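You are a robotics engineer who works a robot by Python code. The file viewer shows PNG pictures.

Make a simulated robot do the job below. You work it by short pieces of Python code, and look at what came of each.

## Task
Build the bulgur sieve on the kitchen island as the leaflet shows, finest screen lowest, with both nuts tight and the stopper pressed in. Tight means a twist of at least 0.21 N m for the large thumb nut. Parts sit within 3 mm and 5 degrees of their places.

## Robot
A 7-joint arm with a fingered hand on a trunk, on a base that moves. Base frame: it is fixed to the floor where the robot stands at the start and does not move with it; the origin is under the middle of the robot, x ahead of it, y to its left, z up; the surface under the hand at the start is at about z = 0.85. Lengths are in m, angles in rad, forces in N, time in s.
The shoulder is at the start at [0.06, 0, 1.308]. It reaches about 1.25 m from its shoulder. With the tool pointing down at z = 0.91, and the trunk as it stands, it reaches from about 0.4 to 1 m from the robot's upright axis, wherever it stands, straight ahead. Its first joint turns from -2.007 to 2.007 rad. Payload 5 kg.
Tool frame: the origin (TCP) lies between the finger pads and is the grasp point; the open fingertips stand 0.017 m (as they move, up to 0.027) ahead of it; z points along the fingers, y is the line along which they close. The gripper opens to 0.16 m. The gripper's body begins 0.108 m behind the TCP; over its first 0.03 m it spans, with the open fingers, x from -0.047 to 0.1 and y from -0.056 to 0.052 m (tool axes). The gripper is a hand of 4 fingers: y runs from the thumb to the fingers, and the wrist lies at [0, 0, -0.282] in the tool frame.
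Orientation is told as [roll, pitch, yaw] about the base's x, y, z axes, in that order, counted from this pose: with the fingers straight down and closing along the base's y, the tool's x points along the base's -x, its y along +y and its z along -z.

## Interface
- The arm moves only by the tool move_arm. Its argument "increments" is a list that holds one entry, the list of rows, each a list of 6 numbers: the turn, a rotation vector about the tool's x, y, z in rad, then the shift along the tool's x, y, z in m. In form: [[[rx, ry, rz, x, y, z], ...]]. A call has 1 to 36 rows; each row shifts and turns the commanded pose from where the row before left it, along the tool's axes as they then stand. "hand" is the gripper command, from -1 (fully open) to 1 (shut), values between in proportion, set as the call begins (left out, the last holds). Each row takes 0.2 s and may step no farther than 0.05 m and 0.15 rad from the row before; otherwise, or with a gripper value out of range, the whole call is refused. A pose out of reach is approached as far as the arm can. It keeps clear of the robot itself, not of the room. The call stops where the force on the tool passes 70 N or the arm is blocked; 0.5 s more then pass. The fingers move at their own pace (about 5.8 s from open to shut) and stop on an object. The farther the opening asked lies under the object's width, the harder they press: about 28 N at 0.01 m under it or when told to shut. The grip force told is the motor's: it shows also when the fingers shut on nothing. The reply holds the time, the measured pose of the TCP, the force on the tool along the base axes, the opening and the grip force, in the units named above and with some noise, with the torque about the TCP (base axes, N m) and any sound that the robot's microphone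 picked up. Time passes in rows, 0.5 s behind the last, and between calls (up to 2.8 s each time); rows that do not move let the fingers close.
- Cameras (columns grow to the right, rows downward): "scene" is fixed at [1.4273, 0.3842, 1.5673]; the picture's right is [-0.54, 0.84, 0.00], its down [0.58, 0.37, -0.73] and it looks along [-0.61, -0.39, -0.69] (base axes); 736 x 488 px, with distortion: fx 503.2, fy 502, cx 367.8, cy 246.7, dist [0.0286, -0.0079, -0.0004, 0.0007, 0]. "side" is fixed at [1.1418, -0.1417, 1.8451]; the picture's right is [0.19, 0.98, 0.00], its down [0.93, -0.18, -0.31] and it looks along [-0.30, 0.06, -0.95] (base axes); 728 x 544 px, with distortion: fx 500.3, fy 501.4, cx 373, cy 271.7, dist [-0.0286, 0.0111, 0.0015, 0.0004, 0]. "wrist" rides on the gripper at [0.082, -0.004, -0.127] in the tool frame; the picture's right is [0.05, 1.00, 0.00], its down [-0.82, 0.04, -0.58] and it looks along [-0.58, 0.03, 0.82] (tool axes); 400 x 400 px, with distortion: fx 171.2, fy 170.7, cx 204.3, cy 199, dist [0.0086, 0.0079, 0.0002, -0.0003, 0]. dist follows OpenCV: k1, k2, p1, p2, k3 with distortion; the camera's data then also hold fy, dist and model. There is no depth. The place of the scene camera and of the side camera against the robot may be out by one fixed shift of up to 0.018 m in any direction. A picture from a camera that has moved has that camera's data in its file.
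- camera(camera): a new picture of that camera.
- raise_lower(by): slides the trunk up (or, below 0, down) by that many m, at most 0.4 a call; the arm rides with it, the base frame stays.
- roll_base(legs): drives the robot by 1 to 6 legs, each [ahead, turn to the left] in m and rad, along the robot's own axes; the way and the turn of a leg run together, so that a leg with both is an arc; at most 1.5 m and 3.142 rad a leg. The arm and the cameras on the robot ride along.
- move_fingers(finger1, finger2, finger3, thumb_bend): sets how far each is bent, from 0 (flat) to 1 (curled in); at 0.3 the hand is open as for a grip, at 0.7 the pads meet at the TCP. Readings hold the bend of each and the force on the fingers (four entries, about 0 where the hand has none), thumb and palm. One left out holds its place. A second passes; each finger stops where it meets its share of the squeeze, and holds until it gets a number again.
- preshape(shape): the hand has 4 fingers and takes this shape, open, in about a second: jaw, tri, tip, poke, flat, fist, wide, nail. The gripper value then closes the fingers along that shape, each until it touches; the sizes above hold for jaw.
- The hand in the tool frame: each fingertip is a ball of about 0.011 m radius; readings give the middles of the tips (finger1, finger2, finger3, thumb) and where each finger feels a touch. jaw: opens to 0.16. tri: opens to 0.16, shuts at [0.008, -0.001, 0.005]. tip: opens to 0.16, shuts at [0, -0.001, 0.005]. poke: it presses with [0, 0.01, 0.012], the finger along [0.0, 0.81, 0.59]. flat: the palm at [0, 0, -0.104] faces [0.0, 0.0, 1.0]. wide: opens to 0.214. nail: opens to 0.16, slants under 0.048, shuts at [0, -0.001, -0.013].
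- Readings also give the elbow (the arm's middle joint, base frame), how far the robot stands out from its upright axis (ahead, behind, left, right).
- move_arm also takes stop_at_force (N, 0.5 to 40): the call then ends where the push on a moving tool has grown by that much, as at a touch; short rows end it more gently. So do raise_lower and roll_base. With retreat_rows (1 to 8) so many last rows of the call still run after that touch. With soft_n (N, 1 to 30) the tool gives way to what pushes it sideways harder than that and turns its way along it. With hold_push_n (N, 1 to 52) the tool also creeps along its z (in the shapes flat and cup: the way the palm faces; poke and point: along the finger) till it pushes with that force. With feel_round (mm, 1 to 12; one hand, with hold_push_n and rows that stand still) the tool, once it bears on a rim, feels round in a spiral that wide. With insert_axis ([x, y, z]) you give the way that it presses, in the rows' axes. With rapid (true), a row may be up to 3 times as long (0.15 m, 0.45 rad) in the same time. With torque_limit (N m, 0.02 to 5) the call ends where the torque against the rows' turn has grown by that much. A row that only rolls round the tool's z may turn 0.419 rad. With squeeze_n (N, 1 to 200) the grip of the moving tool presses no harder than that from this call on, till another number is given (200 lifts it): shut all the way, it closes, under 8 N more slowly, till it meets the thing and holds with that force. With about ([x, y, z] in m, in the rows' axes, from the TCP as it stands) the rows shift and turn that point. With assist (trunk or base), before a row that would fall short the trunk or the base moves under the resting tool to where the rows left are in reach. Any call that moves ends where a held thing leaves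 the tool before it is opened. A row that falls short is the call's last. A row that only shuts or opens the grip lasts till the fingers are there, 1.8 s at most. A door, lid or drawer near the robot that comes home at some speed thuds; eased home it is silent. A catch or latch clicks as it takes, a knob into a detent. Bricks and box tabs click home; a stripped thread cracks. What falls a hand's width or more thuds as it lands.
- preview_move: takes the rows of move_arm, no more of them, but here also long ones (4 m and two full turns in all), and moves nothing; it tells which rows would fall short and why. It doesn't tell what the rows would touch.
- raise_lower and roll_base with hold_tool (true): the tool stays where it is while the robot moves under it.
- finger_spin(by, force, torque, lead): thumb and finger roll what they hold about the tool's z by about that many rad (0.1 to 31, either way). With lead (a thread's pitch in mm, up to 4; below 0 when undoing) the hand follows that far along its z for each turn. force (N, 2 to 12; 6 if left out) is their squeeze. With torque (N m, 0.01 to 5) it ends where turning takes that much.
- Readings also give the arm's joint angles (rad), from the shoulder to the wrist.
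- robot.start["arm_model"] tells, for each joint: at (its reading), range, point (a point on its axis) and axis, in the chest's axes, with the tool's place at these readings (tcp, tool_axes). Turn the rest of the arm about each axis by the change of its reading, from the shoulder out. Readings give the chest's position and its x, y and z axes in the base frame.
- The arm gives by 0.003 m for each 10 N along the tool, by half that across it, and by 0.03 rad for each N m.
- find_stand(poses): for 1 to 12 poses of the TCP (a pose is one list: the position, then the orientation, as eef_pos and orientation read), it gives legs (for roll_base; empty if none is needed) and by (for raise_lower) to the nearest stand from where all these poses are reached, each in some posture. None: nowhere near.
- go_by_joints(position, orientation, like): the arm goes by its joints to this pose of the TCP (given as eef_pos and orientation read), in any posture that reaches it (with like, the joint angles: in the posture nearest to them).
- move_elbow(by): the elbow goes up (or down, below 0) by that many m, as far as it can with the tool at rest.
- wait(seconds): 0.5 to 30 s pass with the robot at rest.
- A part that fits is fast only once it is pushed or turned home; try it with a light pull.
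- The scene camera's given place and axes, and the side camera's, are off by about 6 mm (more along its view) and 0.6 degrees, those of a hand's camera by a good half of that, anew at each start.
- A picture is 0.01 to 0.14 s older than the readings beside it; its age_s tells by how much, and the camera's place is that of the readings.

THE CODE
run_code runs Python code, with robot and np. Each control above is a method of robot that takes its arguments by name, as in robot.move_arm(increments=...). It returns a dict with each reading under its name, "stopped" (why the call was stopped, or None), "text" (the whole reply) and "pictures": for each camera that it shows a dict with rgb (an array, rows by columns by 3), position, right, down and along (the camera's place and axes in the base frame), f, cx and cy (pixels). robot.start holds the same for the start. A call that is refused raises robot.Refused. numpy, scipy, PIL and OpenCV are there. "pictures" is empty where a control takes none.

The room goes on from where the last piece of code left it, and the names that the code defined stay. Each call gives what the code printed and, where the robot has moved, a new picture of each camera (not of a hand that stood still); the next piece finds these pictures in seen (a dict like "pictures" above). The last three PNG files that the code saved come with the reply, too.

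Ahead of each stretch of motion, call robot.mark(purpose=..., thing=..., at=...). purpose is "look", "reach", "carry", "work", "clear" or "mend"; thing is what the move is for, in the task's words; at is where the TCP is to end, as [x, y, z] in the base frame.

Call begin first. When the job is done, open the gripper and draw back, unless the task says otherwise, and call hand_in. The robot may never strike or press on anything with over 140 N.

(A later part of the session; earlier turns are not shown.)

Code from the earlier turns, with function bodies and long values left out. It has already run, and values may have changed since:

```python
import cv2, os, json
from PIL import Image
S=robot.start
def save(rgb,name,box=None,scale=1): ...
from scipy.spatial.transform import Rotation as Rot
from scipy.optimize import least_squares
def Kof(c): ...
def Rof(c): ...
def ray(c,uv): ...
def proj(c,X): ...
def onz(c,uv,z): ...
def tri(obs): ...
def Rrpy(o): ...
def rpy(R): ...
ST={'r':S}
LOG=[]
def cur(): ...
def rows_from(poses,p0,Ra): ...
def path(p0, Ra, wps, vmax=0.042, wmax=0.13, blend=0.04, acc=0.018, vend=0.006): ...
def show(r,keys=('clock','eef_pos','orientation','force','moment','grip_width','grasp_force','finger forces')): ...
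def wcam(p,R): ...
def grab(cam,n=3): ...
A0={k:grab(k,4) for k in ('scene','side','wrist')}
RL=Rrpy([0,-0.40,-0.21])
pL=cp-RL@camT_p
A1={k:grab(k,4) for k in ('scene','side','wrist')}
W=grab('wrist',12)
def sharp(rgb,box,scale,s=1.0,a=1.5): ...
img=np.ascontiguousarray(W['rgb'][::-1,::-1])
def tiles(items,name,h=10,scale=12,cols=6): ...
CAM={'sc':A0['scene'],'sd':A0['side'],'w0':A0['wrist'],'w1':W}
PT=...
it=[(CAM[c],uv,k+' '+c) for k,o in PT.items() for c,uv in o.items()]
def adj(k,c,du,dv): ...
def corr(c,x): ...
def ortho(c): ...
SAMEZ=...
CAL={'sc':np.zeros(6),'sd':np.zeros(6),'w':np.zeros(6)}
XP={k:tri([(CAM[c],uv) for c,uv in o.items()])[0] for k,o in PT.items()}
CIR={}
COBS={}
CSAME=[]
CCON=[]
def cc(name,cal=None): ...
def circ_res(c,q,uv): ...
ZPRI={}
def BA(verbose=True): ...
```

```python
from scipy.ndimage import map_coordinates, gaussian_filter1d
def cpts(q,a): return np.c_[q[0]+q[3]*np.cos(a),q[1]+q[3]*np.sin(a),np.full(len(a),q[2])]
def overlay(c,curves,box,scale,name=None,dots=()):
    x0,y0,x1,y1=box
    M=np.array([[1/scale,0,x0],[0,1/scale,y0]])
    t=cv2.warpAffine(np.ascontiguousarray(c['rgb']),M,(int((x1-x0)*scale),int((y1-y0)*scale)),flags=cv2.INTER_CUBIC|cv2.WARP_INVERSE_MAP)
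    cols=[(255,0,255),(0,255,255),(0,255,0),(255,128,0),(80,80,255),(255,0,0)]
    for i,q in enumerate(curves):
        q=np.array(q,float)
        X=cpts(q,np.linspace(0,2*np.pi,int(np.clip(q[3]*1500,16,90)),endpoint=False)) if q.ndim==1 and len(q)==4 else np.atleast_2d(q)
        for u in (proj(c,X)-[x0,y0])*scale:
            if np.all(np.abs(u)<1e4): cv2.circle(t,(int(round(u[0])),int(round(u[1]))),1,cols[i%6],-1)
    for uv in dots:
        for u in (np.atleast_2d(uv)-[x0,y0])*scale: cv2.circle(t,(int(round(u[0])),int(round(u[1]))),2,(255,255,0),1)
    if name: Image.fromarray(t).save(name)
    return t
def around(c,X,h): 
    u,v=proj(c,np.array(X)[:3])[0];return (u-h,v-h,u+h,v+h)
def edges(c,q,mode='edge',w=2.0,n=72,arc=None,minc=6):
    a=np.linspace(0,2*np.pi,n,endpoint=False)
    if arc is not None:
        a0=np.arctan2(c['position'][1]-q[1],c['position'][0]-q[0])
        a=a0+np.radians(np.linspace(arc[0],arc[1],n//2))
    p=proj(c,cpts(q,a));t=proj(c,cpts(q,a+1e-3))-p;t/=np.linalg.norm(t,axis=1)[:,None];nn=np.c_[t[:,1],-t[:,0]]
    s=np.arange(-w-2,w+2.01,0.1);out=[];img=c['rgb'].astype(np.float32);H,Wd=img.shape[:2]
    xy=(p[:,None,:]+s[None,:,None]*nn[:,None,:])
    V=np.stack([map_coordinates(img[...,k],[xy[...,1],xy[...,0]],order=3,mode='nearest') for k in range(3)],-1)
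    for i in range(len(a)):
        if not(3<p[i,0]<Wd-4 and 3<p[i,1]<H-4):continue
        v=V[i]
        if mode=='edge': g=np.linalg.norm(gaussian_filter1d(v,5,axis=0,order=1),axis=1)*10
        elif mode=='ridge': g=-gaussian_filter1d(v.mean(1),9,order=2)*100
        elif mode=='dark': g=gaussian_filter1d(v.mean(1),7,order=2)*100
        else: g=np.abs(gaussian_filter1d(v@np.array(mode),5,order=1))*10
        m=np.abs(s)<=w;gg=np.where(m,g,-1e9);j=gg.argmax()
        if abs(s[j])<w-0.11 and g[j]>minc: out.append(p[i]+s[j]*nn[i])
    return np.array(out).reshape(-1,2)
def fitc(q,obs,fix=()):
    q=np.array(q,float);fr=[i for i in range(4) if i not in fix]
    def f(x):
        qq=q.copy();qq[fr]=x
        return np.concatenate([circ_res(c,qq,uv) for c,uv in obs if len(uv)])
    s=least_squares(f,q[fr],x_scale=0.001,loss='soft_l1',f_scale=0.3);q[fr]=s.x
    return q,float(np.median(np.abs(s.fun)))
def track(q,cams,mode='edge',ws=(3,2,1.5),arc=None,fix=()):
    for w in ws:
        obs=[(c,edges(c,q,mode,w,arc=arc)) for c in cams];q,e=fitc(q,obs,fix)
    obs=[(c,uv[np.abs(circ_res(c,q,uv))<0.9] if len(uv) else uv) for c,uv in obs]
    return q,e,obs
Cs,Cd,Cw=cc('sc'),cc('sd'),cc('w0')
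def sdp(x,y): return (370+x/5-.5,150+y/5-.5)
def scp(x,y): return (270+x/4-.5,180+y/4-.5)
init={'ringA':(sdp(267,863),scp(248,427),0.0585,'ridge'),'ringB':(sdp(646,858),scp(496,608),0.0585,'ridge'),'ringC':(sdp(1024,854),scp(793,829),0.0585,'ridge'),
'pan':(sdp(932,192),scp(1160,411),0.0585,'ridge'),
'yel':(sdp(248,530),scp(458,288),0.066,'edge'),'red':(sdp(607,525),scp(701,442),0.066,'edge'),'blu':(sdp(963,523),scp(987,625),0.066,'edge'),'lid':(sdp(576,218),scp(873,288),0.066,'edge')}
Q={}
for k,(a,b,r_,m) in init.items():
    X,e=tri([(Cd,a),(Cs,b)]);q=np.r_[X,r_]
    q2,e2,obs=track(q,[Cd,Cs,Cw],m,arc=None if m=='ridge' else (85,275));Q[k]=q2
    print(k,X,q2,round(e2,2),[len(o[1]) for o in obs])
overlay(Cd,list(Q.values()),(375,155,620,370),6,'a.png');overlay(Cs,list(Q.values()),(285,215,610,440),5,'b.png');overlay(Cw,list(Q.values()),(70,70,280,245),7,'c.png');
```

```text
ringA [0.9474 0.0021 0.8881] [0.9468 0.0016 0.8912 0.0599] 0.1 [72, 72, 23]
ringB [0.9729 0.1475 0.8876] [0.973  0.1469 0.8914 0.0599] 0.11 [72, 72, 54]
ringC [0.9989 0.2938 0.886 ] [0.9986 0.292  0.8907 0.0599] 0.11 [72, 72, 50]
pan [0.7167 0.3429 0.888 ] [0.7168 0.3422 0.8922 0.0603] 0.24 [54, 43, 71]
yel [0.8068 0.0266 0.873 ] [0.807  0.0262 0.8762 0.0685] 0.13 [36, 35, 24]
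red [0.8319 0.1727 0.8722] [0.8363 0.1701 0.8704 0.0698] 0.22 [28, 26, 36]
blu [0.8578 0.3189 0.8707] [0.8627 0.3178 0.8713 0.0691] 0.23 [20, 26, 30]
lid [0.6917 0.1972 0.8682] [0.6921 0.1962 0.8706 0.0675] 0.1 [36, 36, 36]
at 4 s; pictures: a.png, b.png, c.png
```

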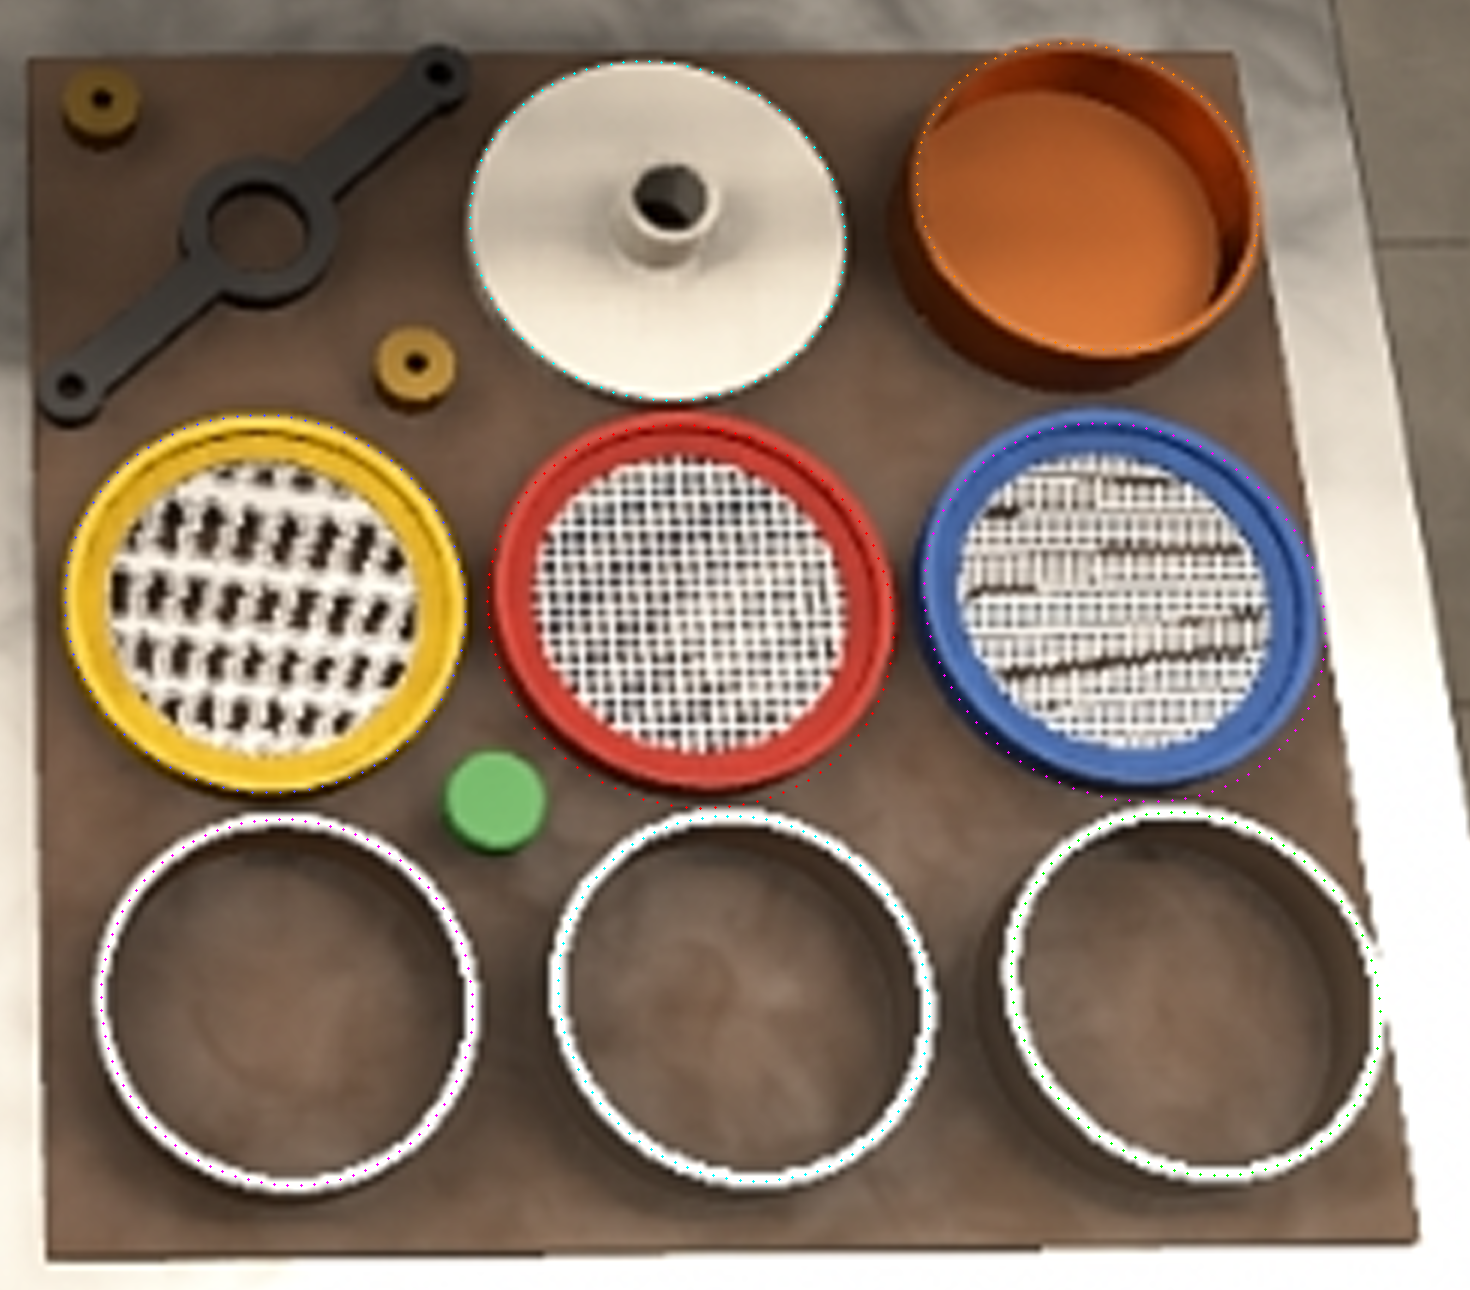

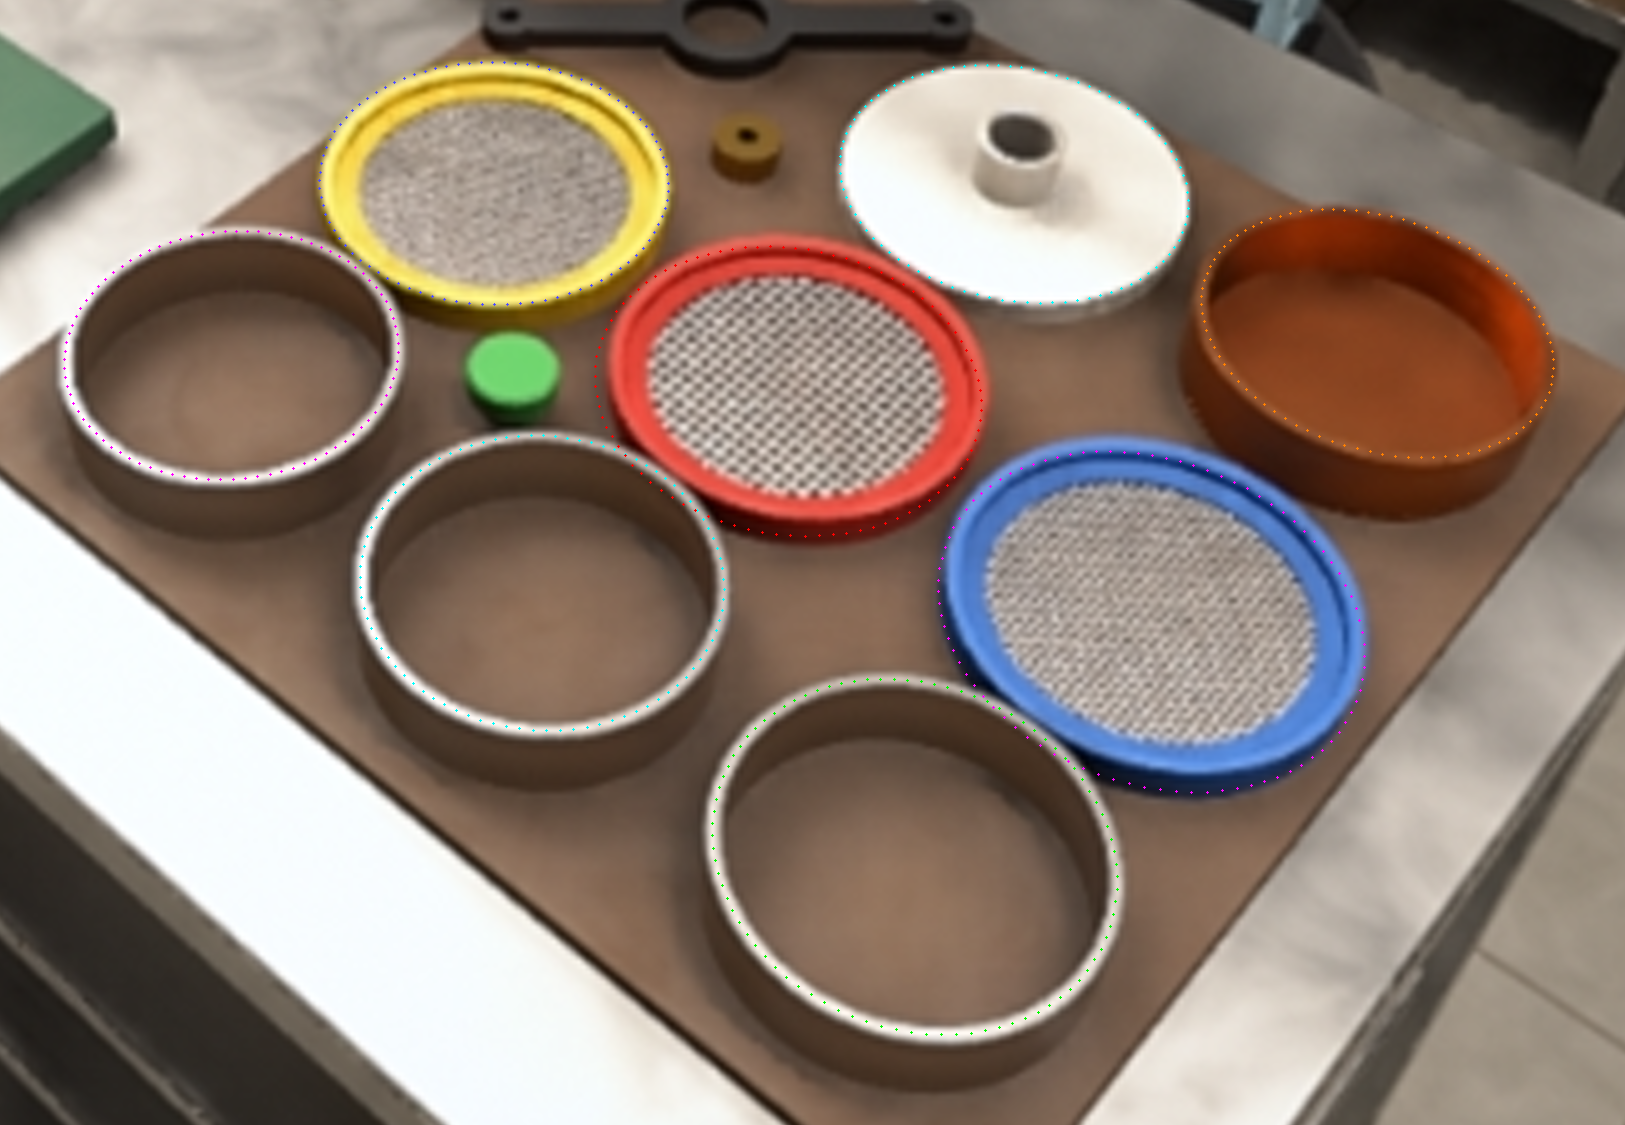

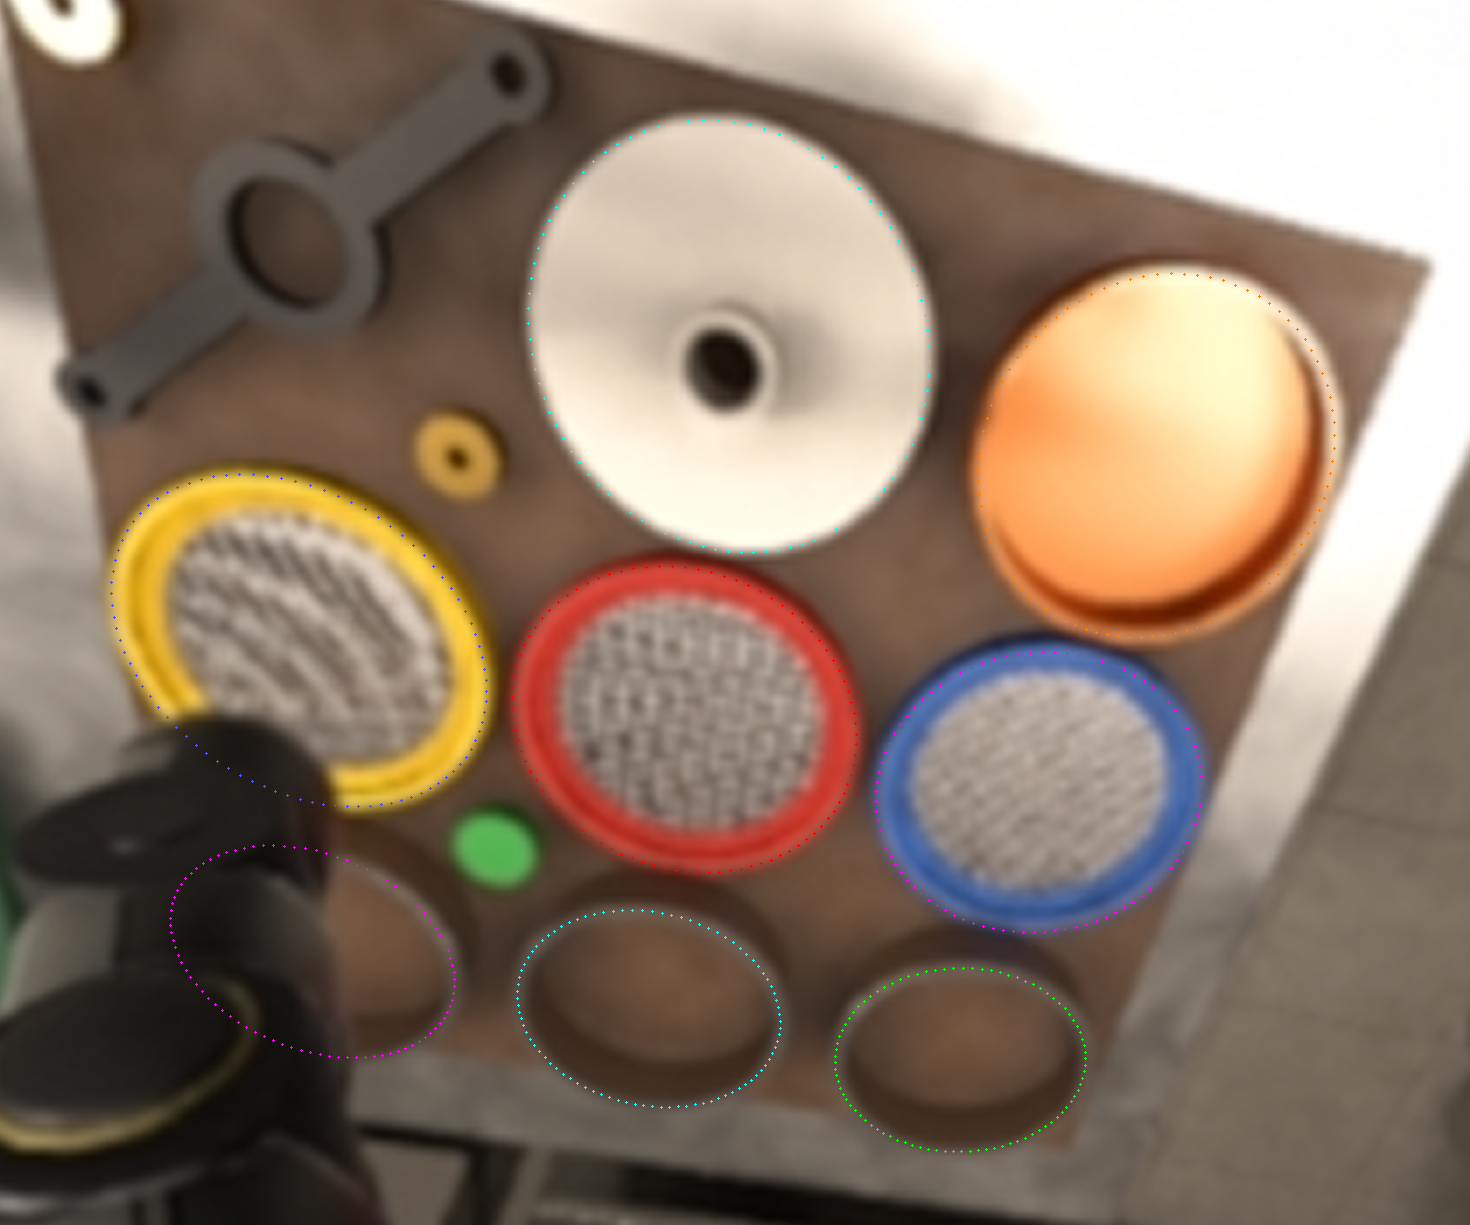

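```python
def addc(k,q,names,mode='edge',ws=(1.5,1.2),arc=None,fix=(),use=True):
    q2,e,obs=track(q,[cc(n_) for n_ in names],mode,ws,arc,fix)
    print(k,q2,round(e,2),[len(o[1]) for o in obs]);CIR[k]=q2
    if use: COBS[k]={n_:o[1] for n_,o in zip(names,obs) if len(o[1])>5}
    return q2
T3=['sd','sc','w0']
addc('ringA',Q['ringA'],T3[:2],'ridge');addc('ringB',Q['ringB'],T3,'ridge');addc('ringC',Q['ringC'],T3,'ridge')
addc('yel',Q['yel'],T3[:2],arc=(85,275));addc('red',[0.8322,0.1718,0.876,0.0682],T3,arc=(85,275));addc('blu',[0.858,0.3172,0.876,0.0682],T3,arc=(85,275))
addc('lid',Q['lid'],T3,arc=(85,275));addc('pan',[0.7175,0.3418,0.891,0.062],T3,arc=(80,280))
bc=np.mean([XP[k] for k in('b0','b1','b2','b3')],0);print(bc,(XP['rod1']+XP['rod2'])/2)
addc('seat',[bc[0],bc[1],0.8725,0.064],T3[:2],'dark',ws=(2,1.5),arc=(110,250),fix=(2,),use=False)
addc('seato',[bc[0],bc[1],0.8725,0.068],T3[:2],'dark',ws=(2,1.5),arc=(-60,60),fix=(2,),use=False)
addc('stopc',np.r_[XP['stop'],0.016],T3);addc('nut2c',np.r_[XP['nut2'],0.014],T3);addc('nut1c',np.r_[XP['nut1'],0.014],T3,use=False)
addc('spi',np.r_[XP['spout'],0.012],T3)
bm=(XP['barA']+XP['barB'])/2;print(bm)
addc('bari',np.r_[bm,0.019],T3,fix=(2,),use=False);addc('baro',np.r_[bm,0.028],T3,fix=(2,),use=False)
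CSAME[:]=[['ringA','ringB','ringC'],['yel','red','blu']]
BA()
Cs,Cd,Cw=cc('sc'),cc('sd'),cc('w0')
bc=np.mean([XP[k] for k in('b0','b1','b2','b3')],0)
cv=[[bc[0],bc[1],bc[2]+0.004,0.064],[bc[0],bc[1],bc[2]+0.004,0.068]]
Image.fromarray(np.hstack([overlay(c,cv,around(c,bc,45),9) for c in(Cd,Cs)])).save('a.png')
q=CIR['yel'];cv=[q,q+[0,0,0,-0.004],q+[0,0,-0.02,0]]
Image.fromarray(np.hstack([overlay(c,cv,around(c,q,42),10) for c in(Cd,Cs)])).save('b.png')
q=CIR['lid'];cv=[q,q+[0,0,-0.014,0],np.r_[XP['spout'],0.016]]
Image.fromarray(np.hstack([overlay(c,cv,around(c,q,42),10) for c in(Cd,Cs)])).save('c.png')
```

```text
ringA [0.9467 0.0015 0.8909 0.0599] 0.1 [72, 72]
ringB [0.9728 0.1469 0.8912 0.0599] 0.14 [72, 72, 54]
ringC [0.9985 0.292  0.8905 0.0599] 0.11 [72, 72, 50]
yel [0.8063 0.0262 0.8757 0.0683] 0.09 [36, 36]
red [0.833  0.1714 0.8765 0.0684] 0.21 [36, 32, 36]
blu [0.8588 0.3168 0.8764 0.0682] 0.16 [32, 36, 31]
lid [0.6921 0.1962 0.8706 0.0675] 0.1 [36, 36, 36]
pan [0.7181 0.3418 0.8918 0.0617] 0.26 [14, 29, 16]
[ 0.9069 -0.2525  0.8705] [ 0.9076 -0.2517  1.0509]
seat [ 0.9066 -0.2536  0.8725  0.0637] 0.11 [36, 34]
seato [ 0.9069 -0.2538  0.8725  0.0692] 0.39 [36, 34]
stopc [0.8916 0.0864 0.8807 0.0165] 0.19 [72, 72, 72]
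nut2c [0.7295 0.0979 0.8732 0.0137] 0.1 [72, 71, 72]
nut1c [0.607  0.0096 0.8741 0.014 ] 0.21 [63, 68, 72]
spi [0.6918 0.1963 0.8928 0.0127] 0.11 [72, 72, 72]
[0.666  0.0549 0.8713]
bari [0.6663 0.0554 0.8713 0.0187] 0.21 [64, 60, 72]
baro [0.6657 0.0552 0.8713 0.0281] 0.11 [57, 58, 54]
cost 61.6376900764635 1809
sc [ 0.011  -0.003   0.0034 -0.0051 -0.0052  0.0025] [0.0041 0.0037 0.0034 0.002  0.0022 0.0021]
sd [ 0.0081 -0.0075  0.0061  0.0018 -0.0014 -0.0087] [0.0042 0.0034 0.0033 0.0024 0.0022 0.0025]
w [-0.0021  0.001  -0.0029 -0.002   0.0004  0.0024] [0.003  0.0025 0.0025 0.0029 0.0025 0.0023]
w0 [-0.      0.0001 -0.     -0.0002 -0.0003 -0.0004] [0.0004 0.0004 0.0004 0.001  0.001  0.001 ]
w1 [ 0.     -0.0001 -0.      0.0002  0.0003  0.0005] [0.0004 0.0004 0.0004 0.001  0.001  0.001 ]
nut1 [0.6066 0.0092 0.8735] [0.0024 0.0032 0.003 ] {'sd': [-0.1, 0.2], 'sc': [0.0, 0.1], 'w0': [-0.0, 0.0], 'w1': [0.0, -0.1]}
nut2 [0.729  0.0981 0.8734] [0.0024 0.0033 0.003 ] {'sd': [-0.0, -0.0], 'sc': [0.0, 0.0], 'w0': [0.0, -0.2], 'w1': [0.0, 0.4]}
barA [ 0.7152 -0.0232  0.8711] [0.0024 0.0033 0.0031] {'sd': [-0.0, 0.1], 'sc': [0.0, -0.0], 'w0': [0.0, -0.1]}
barB [0.6169 0.1331 0.8711] [0.0024 0.0032 0.0031] {'sd': [-0.2, -0.1], 'sc': [0.1, -0.1], 'w0': [0.1, 0.1]}
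stop [0.8913 0.0865 0.8795] [0.0026 0.0034 0.0032] {'sd': [-0.1, -0.2], 'sc': [-0.1, 0.1], 'w0': [0.2, 0.2]}
spout [0.6913 0.1963 0.8923] [0.0024 0.0033 0.0031] {'sd': [-0.1, -0.0], 'sc': [0.2, 0.1], 'w0': [-0.1, 0.1]}
mat0 [ 0.5765 -0.0128  0.8561] [0.0024 0.0032 0.003 ] {'sd': [-0.5, 0.7], 'w0': [-0.2, 0.2], 'w1': [0.4, -0.1]}
mat1 [0.6534 0.4316 0.8562] [0.0026 0.0033 0.003 ] {'sd': [-0.6, -0.1], 'sc': [-0.1, 0.4], 'w0': [0.4, 0.1]}
mat2 [1.0875 0.355  0.8561] [0.0028 0.0037 0.003 ] {'sd': [-0.0, 0.3], 'sc': [0.2, -0.2]}
mat3 [ 1.0089 -0.0876  0.8561] [0.0027 0.0036 0.003 ] {'sd': [0.1, 0.1], 'sc': [0.0, -0.2]}
tab1 [0.5735 0.4915 0.8466] [0.0027 0.0033 0.0032] {'sd': [-0.0, -0.2], 'sc': [-0.1, 0.2], 'w0': [0.1, 0.0]}
tab3 [ 0.9745 -0.6772  0.8465] [0.0033 0.0043 0.0032] {'sd': [0.0, 0.2], 'sc': [0.1, -0.2]}
lfTL [ 0.6094 -0.5134  1.1172] [0.0027 0.0035 0.0028] {'sd': [0.2, 0.3], 'sc': [-0.1, -0.6], 'w1': [-0.0, -0.3]}
lfTR [ 0.6849 -0.0983  1.1171] [0.0026 0.0033 0.0028] {'sd': [0.1, 0.0], 'sc': [-0.1, -0.3]}
lfF1 [ 0.7255 -0.1062  0.8545] [0.0026 0.0034 0.0033] {'sd': [0.1, -0.2], 'sc': [-0.2, 0.0]}
lfF2 [ 0.6498 -0.5213  0.8546] [0.0029 0.0038 0.0033] {'sd': [-0.0, -0.1], 'sc': [-0.0, 0.1]}
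lfBR [ 0.5358 -0.0718  0.8544] [0.0023 0.0032 0.003 ] {'sd': [0.6, -0.9], 'sc': [0.2, 0.1], 'w1': [-0.4, 0.0]}
rod1 [ 0.8944 -0.3424  1.0502] [0.0027 0.0036 0.003 ] {'sd': [-0.2, -0.1], 'sc': [0.1, 0.8]}
rod2 [ 0.9218 -0.1609  1.0499] [0.0026 0.0035 0.003 ] {'sd': [0.1, -0.0], 'sc': [0.2, 0.2], 'w0': [-0.4, 0.5]}
b0 [ 0.8166 -0.3545  0.87  ] [0.0027 0.0036 0.0031] {'sd': [-0.1, -0.2], 'sc': [-0.0, 0.4]}
b1 [ 0.8523 -0.1272  0.8699] [0.0026 0.0035 0.0031] {'sd': [-0.2, 0.0], 'sc': [0.3, -0.1], 'w0': [-0.0, 0.4]}
b2 [ 0.9985 -0.1501  0.87  ] [0.0027 0.0036 0.0031] {'sd': [-0.1, -0.3], 'sc': [-0.1, 0.3]}
b3 [ 0.9633 -0.377   0.8699] [0.0029 0.0037 0.0031] {'sd': [0.1, 0.2], 'sc': [0.0, -0.3]}
ringA [0.947  0.002  0.8908 0.06  ] [0.0026 0.0035 0.003  0.0002] {'sd': 0.11, 'sc': 0.16}
ringB [0.9727 0.1474 0.8908 0.06  ] [0.0026 0.0035 0.003  0.0002] {'sd': 0.15, 'sc': 0.11, 'w0': 0.2}
ringC [0.9982 0.2927 0.8907 0.06  ] [0.0027 0.0036 0.003  0.0002] {'sd': 0.16, 'sc': 0.12, 'w0': 0.21}
yel [0.8068 0.0266 0.876  0.0683] [0.0024 0.0034 0.003  0.0003] {'sd': 0.14, 'sc': 0.13}
red [0.8326 0.1718 0.876  0.0684] [0.0025 0.0034 0.003  0.0003] {'sd': 0.14, 'sc': 0.23, 'w0': 0.22}
blu [0.8582 0.3173 0.876  0.0683] [0.0026 0.0034 0.003  0.0003] {'sd': 0.26, 'sc': 0.12, 'w0': 0.14}
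lid [0.6918 0.1963 0.8705 0.0675] [0.0024 0.0032 0.0031 0.0004] {'sd': 0.1, 'sc': 0.11, 'w0': 0.1}
pan [0.7177 0.342  0.892  0.0618] [0.0024 0.0033 0.003  0.0003] {'sd': 0.35, 'sc': 0.41, 'w0': 0.12}
stopc [0.8915 0.0867 0.8801 0.0165] [0.0025 0.0034 0.003  0.0002] {'sd': 0.22, 'sc': 0.25, 'w0': 0.24}
nut2c [0.7294 0.0981 0.873  0.0137] [0.0024 0.0033 0.003  0.0002] {'sd': 0.12, 'sc': 0.29, 'w0': 0.12}
spi [0.6917 0.1964 0.8929 0.0126] [0.0023 0.0032 0.003  0.0002] {'sd': 0.21, 'sc': 0.19, 'w0': 0.25}
at 4 s; pictures: a.png, b.png, c.png
```

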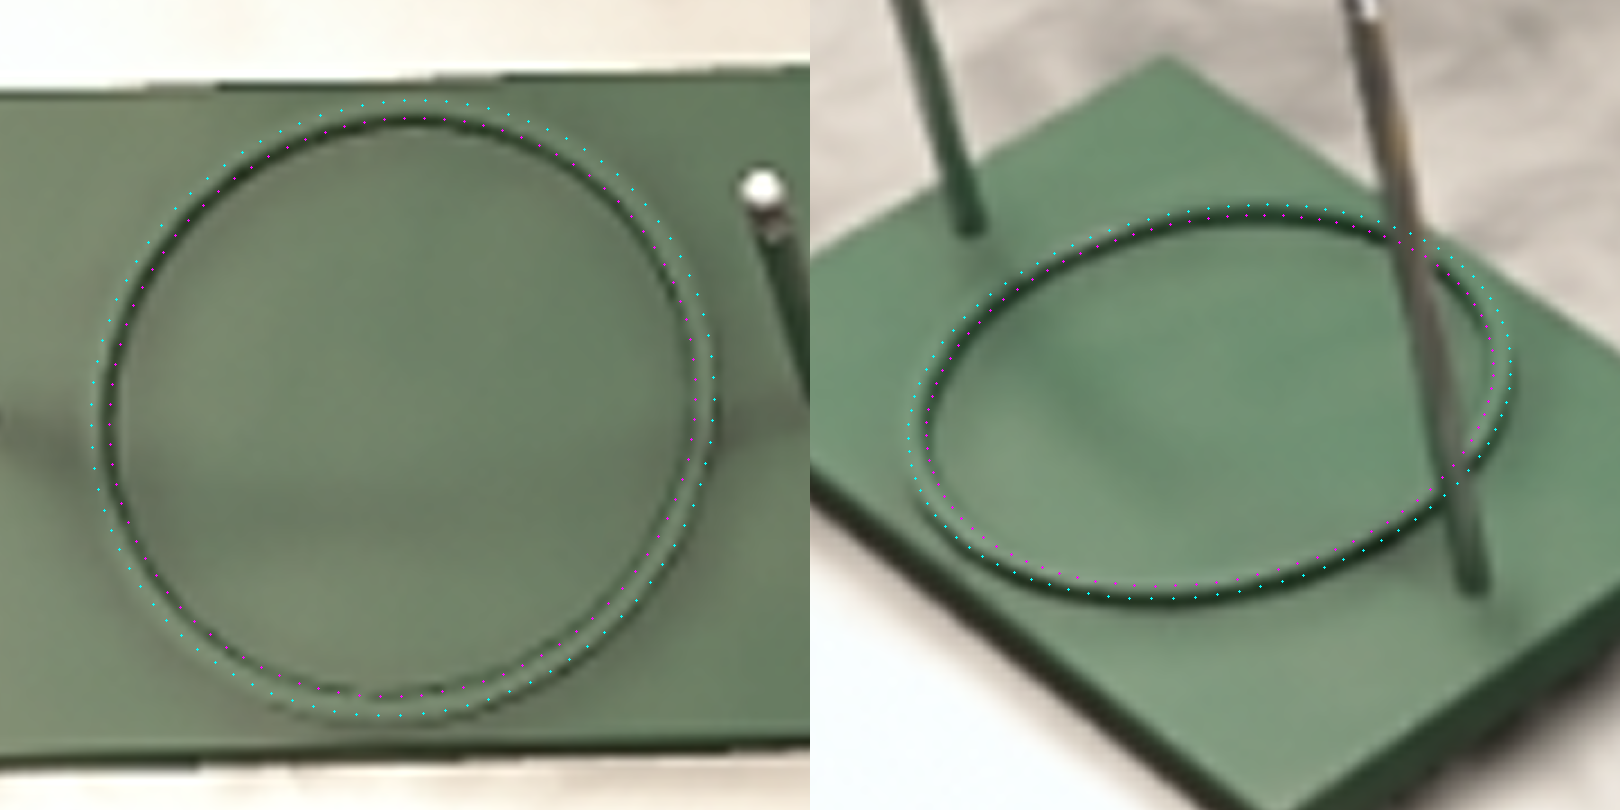

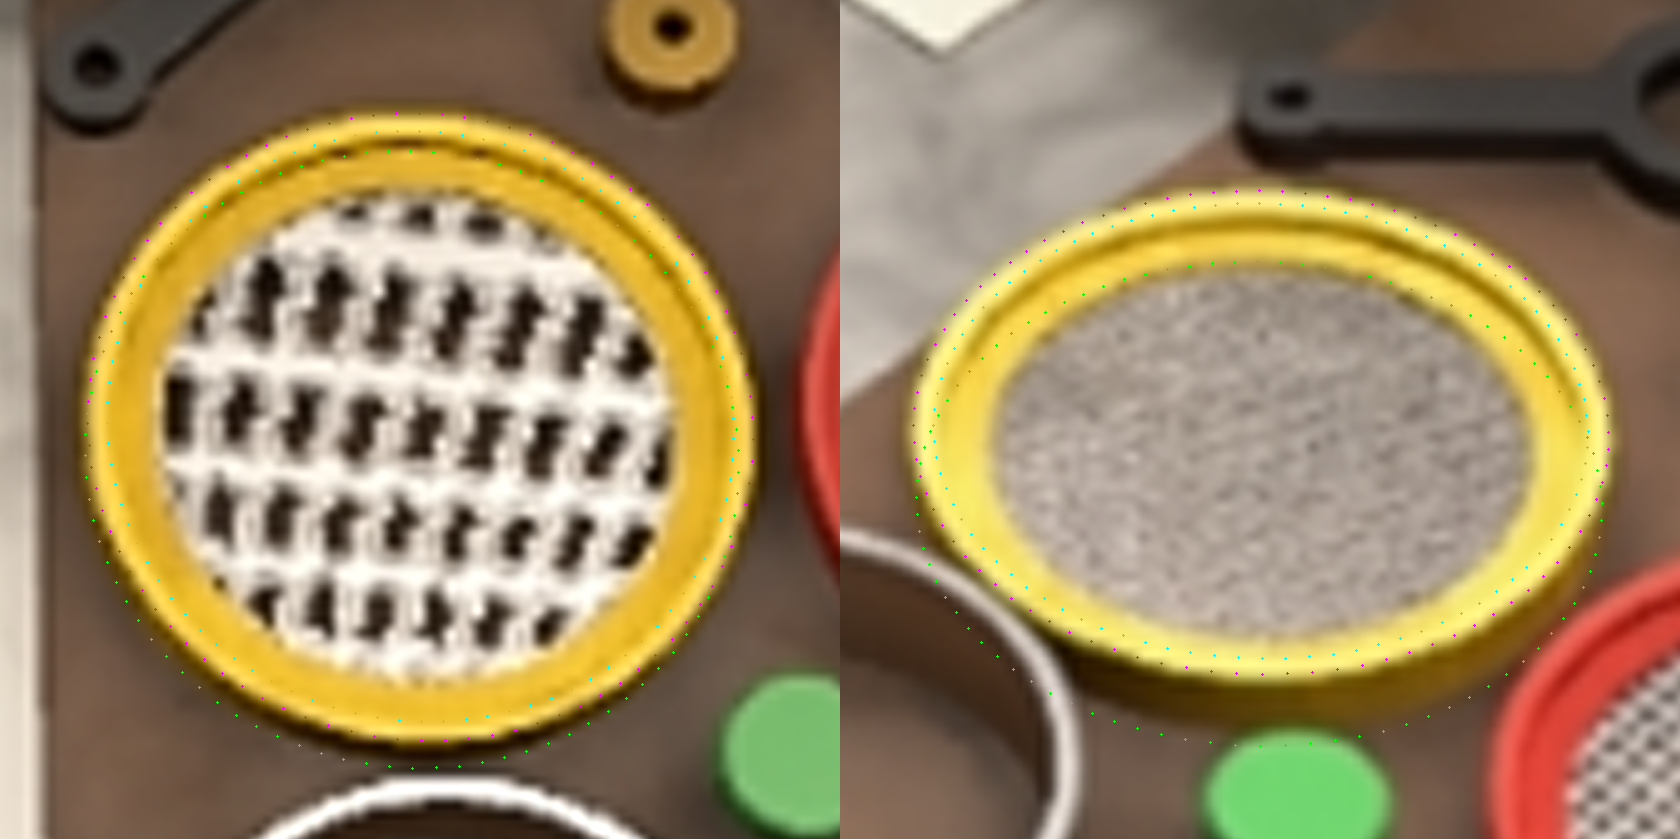

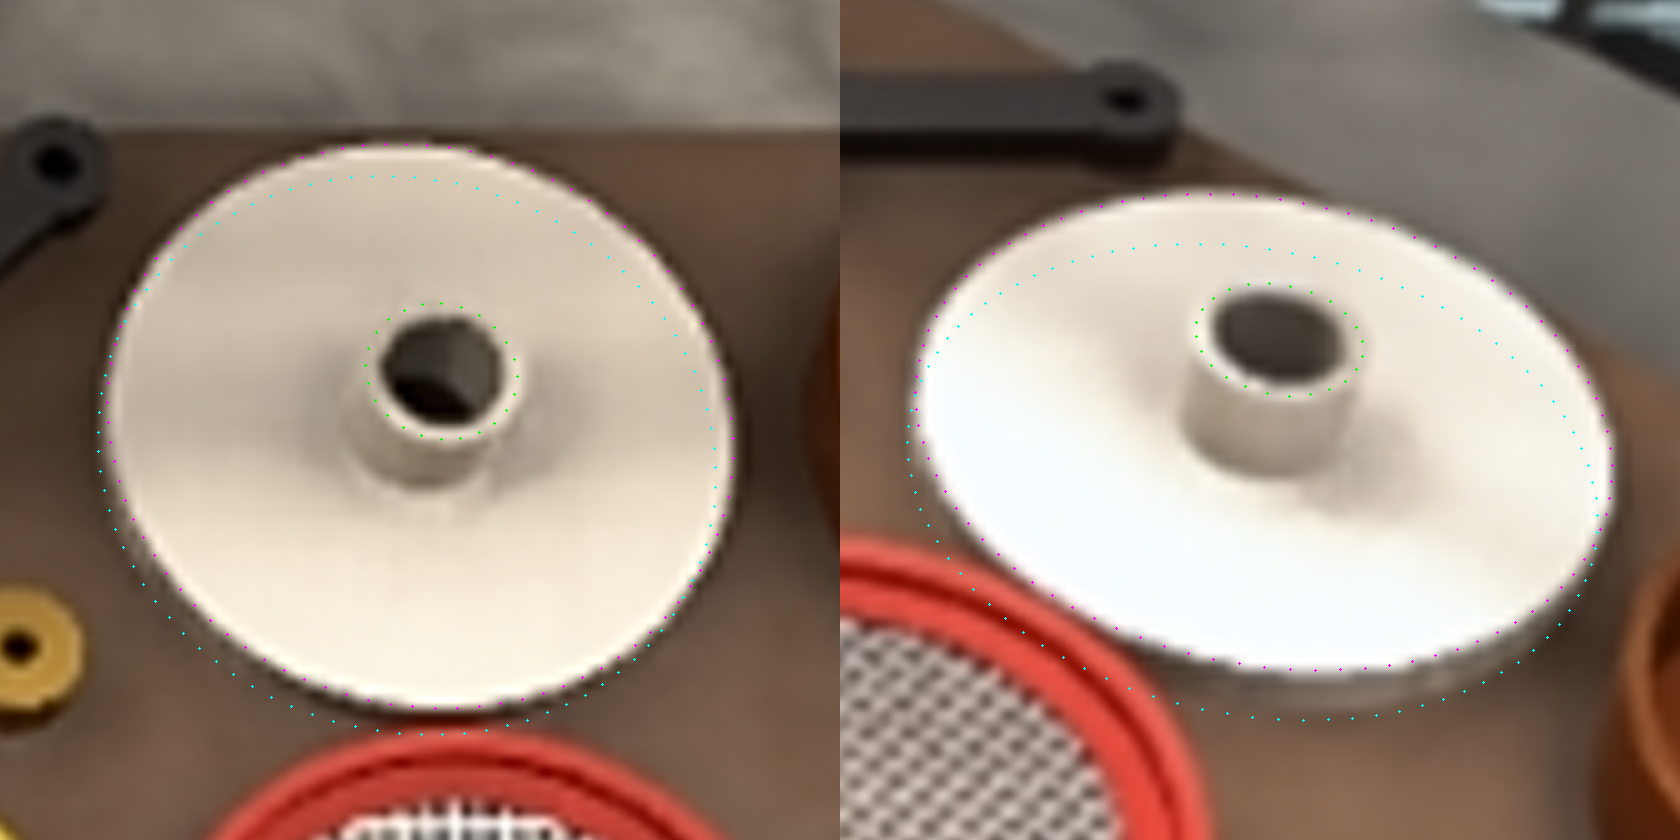

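```python
def obstacles(skip=()):
    O={}
    for k,r_ in (('ringA',.062),('ringB',.062),('ringC',.062),('pan',.062),('yel',.068),('red',.068),('blu',.068),('lid',.0675),('stopc',.0165)):
        O[k]=[(CIR[k][0],CIR[k][1],CIR[k][2],r_)]
    O['lid'].append((*CIR['spi'][:3],.017))
    for k in('nut1','nut2'):O[k]=[(*XP[k],.014)]
    O['bar']=[(*(XP['barA']*t+XP['barB']*(1-t)),.012 if t in(0,1) else .009) for t in np.linspace(0,1,21)]+[(*(XP['barA']+XP['barB'])/2,.028)]
    O['rods']=[(*XP['rod1'],.004),(*XP['rod2'],.004)]
    return {k:np.array(v) for k,v in O.items() if k not in skip}
def clear(X,rad,O):
    X=np.atleast_2d(X);best=(9,'')
    for k,v in O.items():
        dh=np.linalg.norm(X[:,None,:2]-v[None,:,:2],axis=2)-v[None,:,3];dz=X[:,None,2]-v[None,:,2]
        d=np.where((dh<0)&(dz<0),np.maximum(dh,dz),np.hypot(np.maximum(dh,0),np.maximum(dz,0)))-np.reshape(rad,(-1,1))
        if d.min()<best[0]:best=(round(float(d.min()),4),k)
    return best
def leafd(X):
    X=np.atleast_2d(X);o=XP['lfTR'];a=XP['lfTL']-o;b=XP['lfBR']-o
    u=np.clip((X-o)@a/(a@a),0,1);v=np.clip((X-o)@b/(b@b),0,1)
    return np.linalg.norm(X-o-u[:,None]*a-v[:,None]*b,axis=1)
done=[]
for k,r_,z in (('pan',.062,.881),('yel',.068,.871),('ringA',.062,.881),('blu',.068,.871),('ringB',.062,.881),('red',.068,.871),('ringC',.062,.881),('lid',.0675,.87)):
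    done.append(k);O=obstacles(done);out=[]
    for yaw in range(-220,100,10):
        R=Rrpy([0,0,np.radians(yaw)]);y=r_+.011+.007
        X=np.r_[CIR[k][:2],z]+np.array([[.03,y,0],[0,y,0],[-.03,y,0],[0,-y-.002,0]])@R.T
        d=clear(X,.011,O)[0]
        if d>0.004:out.append((yaw,int(d*1000)))
    print(k,out)
Image.fromarray(np.hstack([overlay(A0['side'],[],(495,0,675,130),5),overlay(A1['side'],[],(150,0,300,130),5)])).save('a.png')
overlay(A0['scene'],[],(490,0,670,170),6,'b.png');
```

```text
pan [(-40, 11), (20, 11), (30, 23), (40, 17), (50, 4)]
yel [(-160, 4), (-150, 6)]
ringA [(-220, 13), (-130, 5), (-120, 19), (-110, 33), (-100, 47), (-90, 54), (-80, 39), (-70, 25), (-60, 11), (80, 17), (90, 32)]
blu [(-50, 6), (-40, 4), (20, 4), (30, 19), (40, 20), (50, 6)]
ringB [(-160, 13), (-150, 26), (-140, 16), (-130, 4)]
red [(-220, 12), (-210, 12), (-200, 21), (-190, 17), (-60, 15), (-50, 15), (-40, 22), (-30, 34), (-20, 46), (-10, 46), (0, 31), (10, 16)]
ringC [(-220, 120), (-210, 124), (-200, 122), (-190, 119), (-180, 120), (-170, 124), (-160, 132), (-150, 143), (-140, 156), (-130, 171), (-120, 185), (-110, 182), (-100, 173), (-90, 166), (-80, 161), (-70, 152), (-60, 141), (-50, 131), (-40, 125), (-30, 122), (-20, 123), (-10, 128), (0, 136), (10, 146), (20, 159), (30, 172), (40, 186), (50, 179), (60, 169), (70, 162), (80, 158), (90, 150)]
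lid [(-120, 11), (-110, 27), (-100, 43), (-90, 41), (-80, 26), (-70, 11), (-20, 8), (-10, 17), (0, 13), (40, 11), (50, 26), (60, 41), (70, 43), (80, 27), (90, 11)]
at 4 s; pictures: a.png, b.png
```

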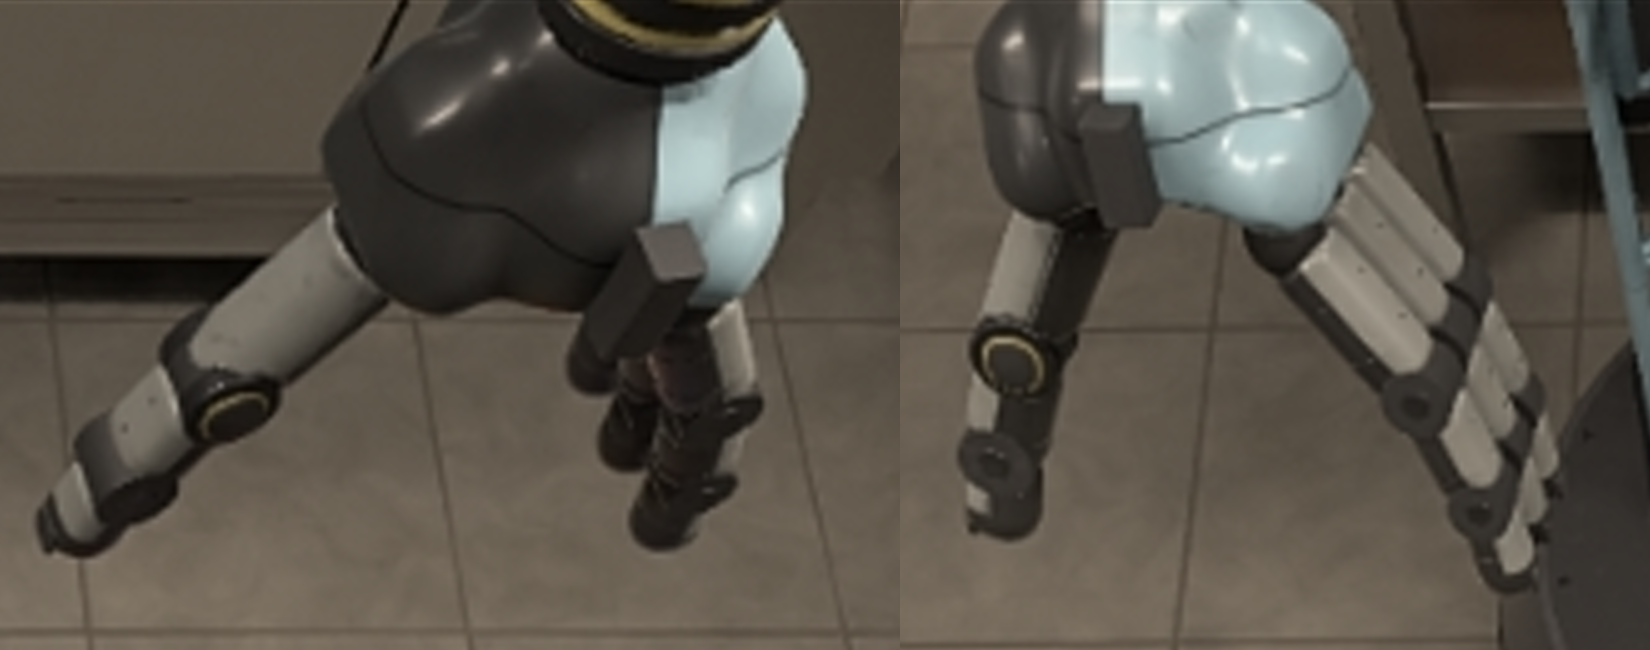

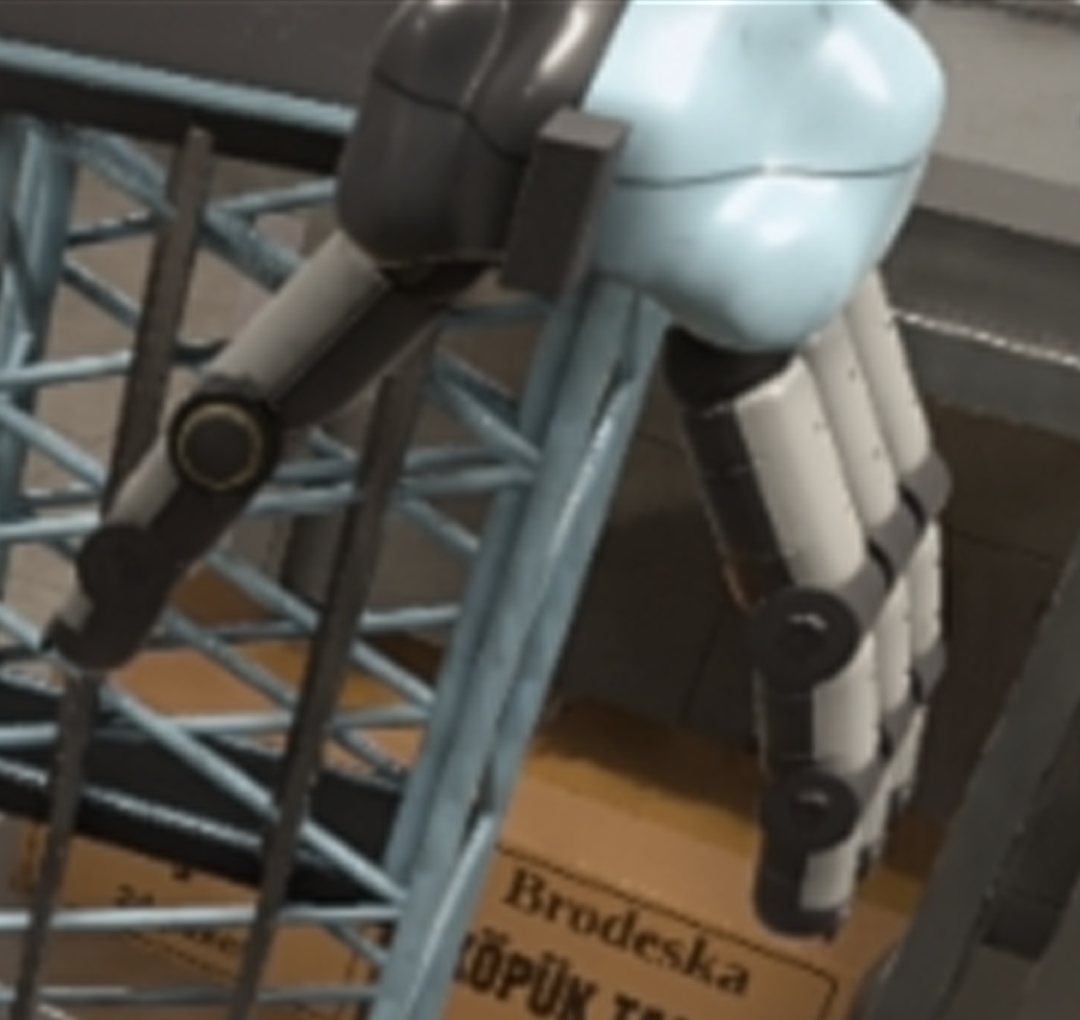

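```python
def Ry(deg): return Rrpy([0,0,np.radians(deg)])
def hw(w): return float(1-2*w/0.16)
CMD={'p':pL.copy(),'R':RL.copy()}
def meas(n=6):
    rs=[robot.camera(camera='wrist') for i in range(n)]
    return rs
def mark(purpose,thing,at): robot.mark(purpose=purpose,thing=thing,at=[round(float(x),4) for x in at])
def go(wps,frm=None,still=0,pk={},**kw):
    p0,Ra=frm if frm is not None else (CMD['p'],CMD['R'])
    poses=path(p0,Ra,wps,**pk);rows=rows_from(poses,p0,Ra)+[[0.]*6]*still
    assert len(rows)<=36,len(rows)
    r=robot.move_arm(increments=[rows],**kw);ST['r']=r;LOG.append(r)
    CMD['p'],CMD['R']=poses[-1][0].copy(),poses[-1][1].copy()
    show(r);p,R=cur();print('  rows',len(rows),'err',p-CMD['p'],Rot.from_matrix(R@CMD['R'].T).as_rotvec())
    extra=[l for l in r['text'].split('\n') if l.split(':')[0] not in S and not l.startswith('joints allow')]
    if extra:print('  ',extra)
    if r['stopped']: CMD['p'],CMD['R']=p,R
    return r
HS=np.array([[x,y,z] for x in(-.03,0,.03) for y,z in((.091,.006),(.085,-.04),(.06,-.08))]+[[0,-.093,.004],[0,-.085,-.04],[0,-.06,-.08],[.082,0,-.127]])
tp=np.r_[CIR['pan'][:2],0.955]
wps=[([0.56,0.0,1.11],Rrpy([0,-0.2,0.15])),(tp+[-0.02,-0.04,0.04],Ry(31)),(tp,Ry(33))]
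ps=path(CMD['p'],CMD['R'],wps,blend=0.12)
print([round(float(leafd(p+HS@R.T).min()),3) for p,R in ps])
mark('reach','pan',tp)
r=go(wps,pk=dict(blend=0.12),hand=hw(0.146));print(r['fingertips'],r['joint angles'])
x=robot.camera(camera='wrist');print(x.keys());print(x['text'])
```

```text
[0.068, 0.074, 0.082, 0.09, 0.089, 0.086, 0.08, 0.071, 0.074, 0.096, 0.129, 0.167, 0.208, 0.25, 0.293, 0.336, 0.363, 0.379, 0.384]
stopped: None | clock=8.3 | eef_pos=[0.716, 0.3421, 0.9552] | orientation=[-0.002, 0.008, 0.575] | force=[-0.3, 0.8, 0.0] | moment=[-0.02, -0.02, 0.02] | grip_width=0.1443 | grasp_force=0.0 | finger forces=[0.1, 0.1, 0.1, 0.1, 0.1, 0.1]
  rows 19 err [-0.0017  0.0001  0.0002] [-0.006   0.0056 -0.001 ]
[[0.0302, 0.0827, 0.0066], [0.0002, 0.0836, 0.0058], [-0.0301, 0.0838, 0.0057], [-0.0008, -0.0854, 0.0047]] [-0.349, 0.937, 0.194, 1.555, -0.253, 0.681, -1.482]
dict_keys(['stopped', 'text', 'taken', 'pictures'])
taken
at 8 s; pictures: scene, wrist, side
```

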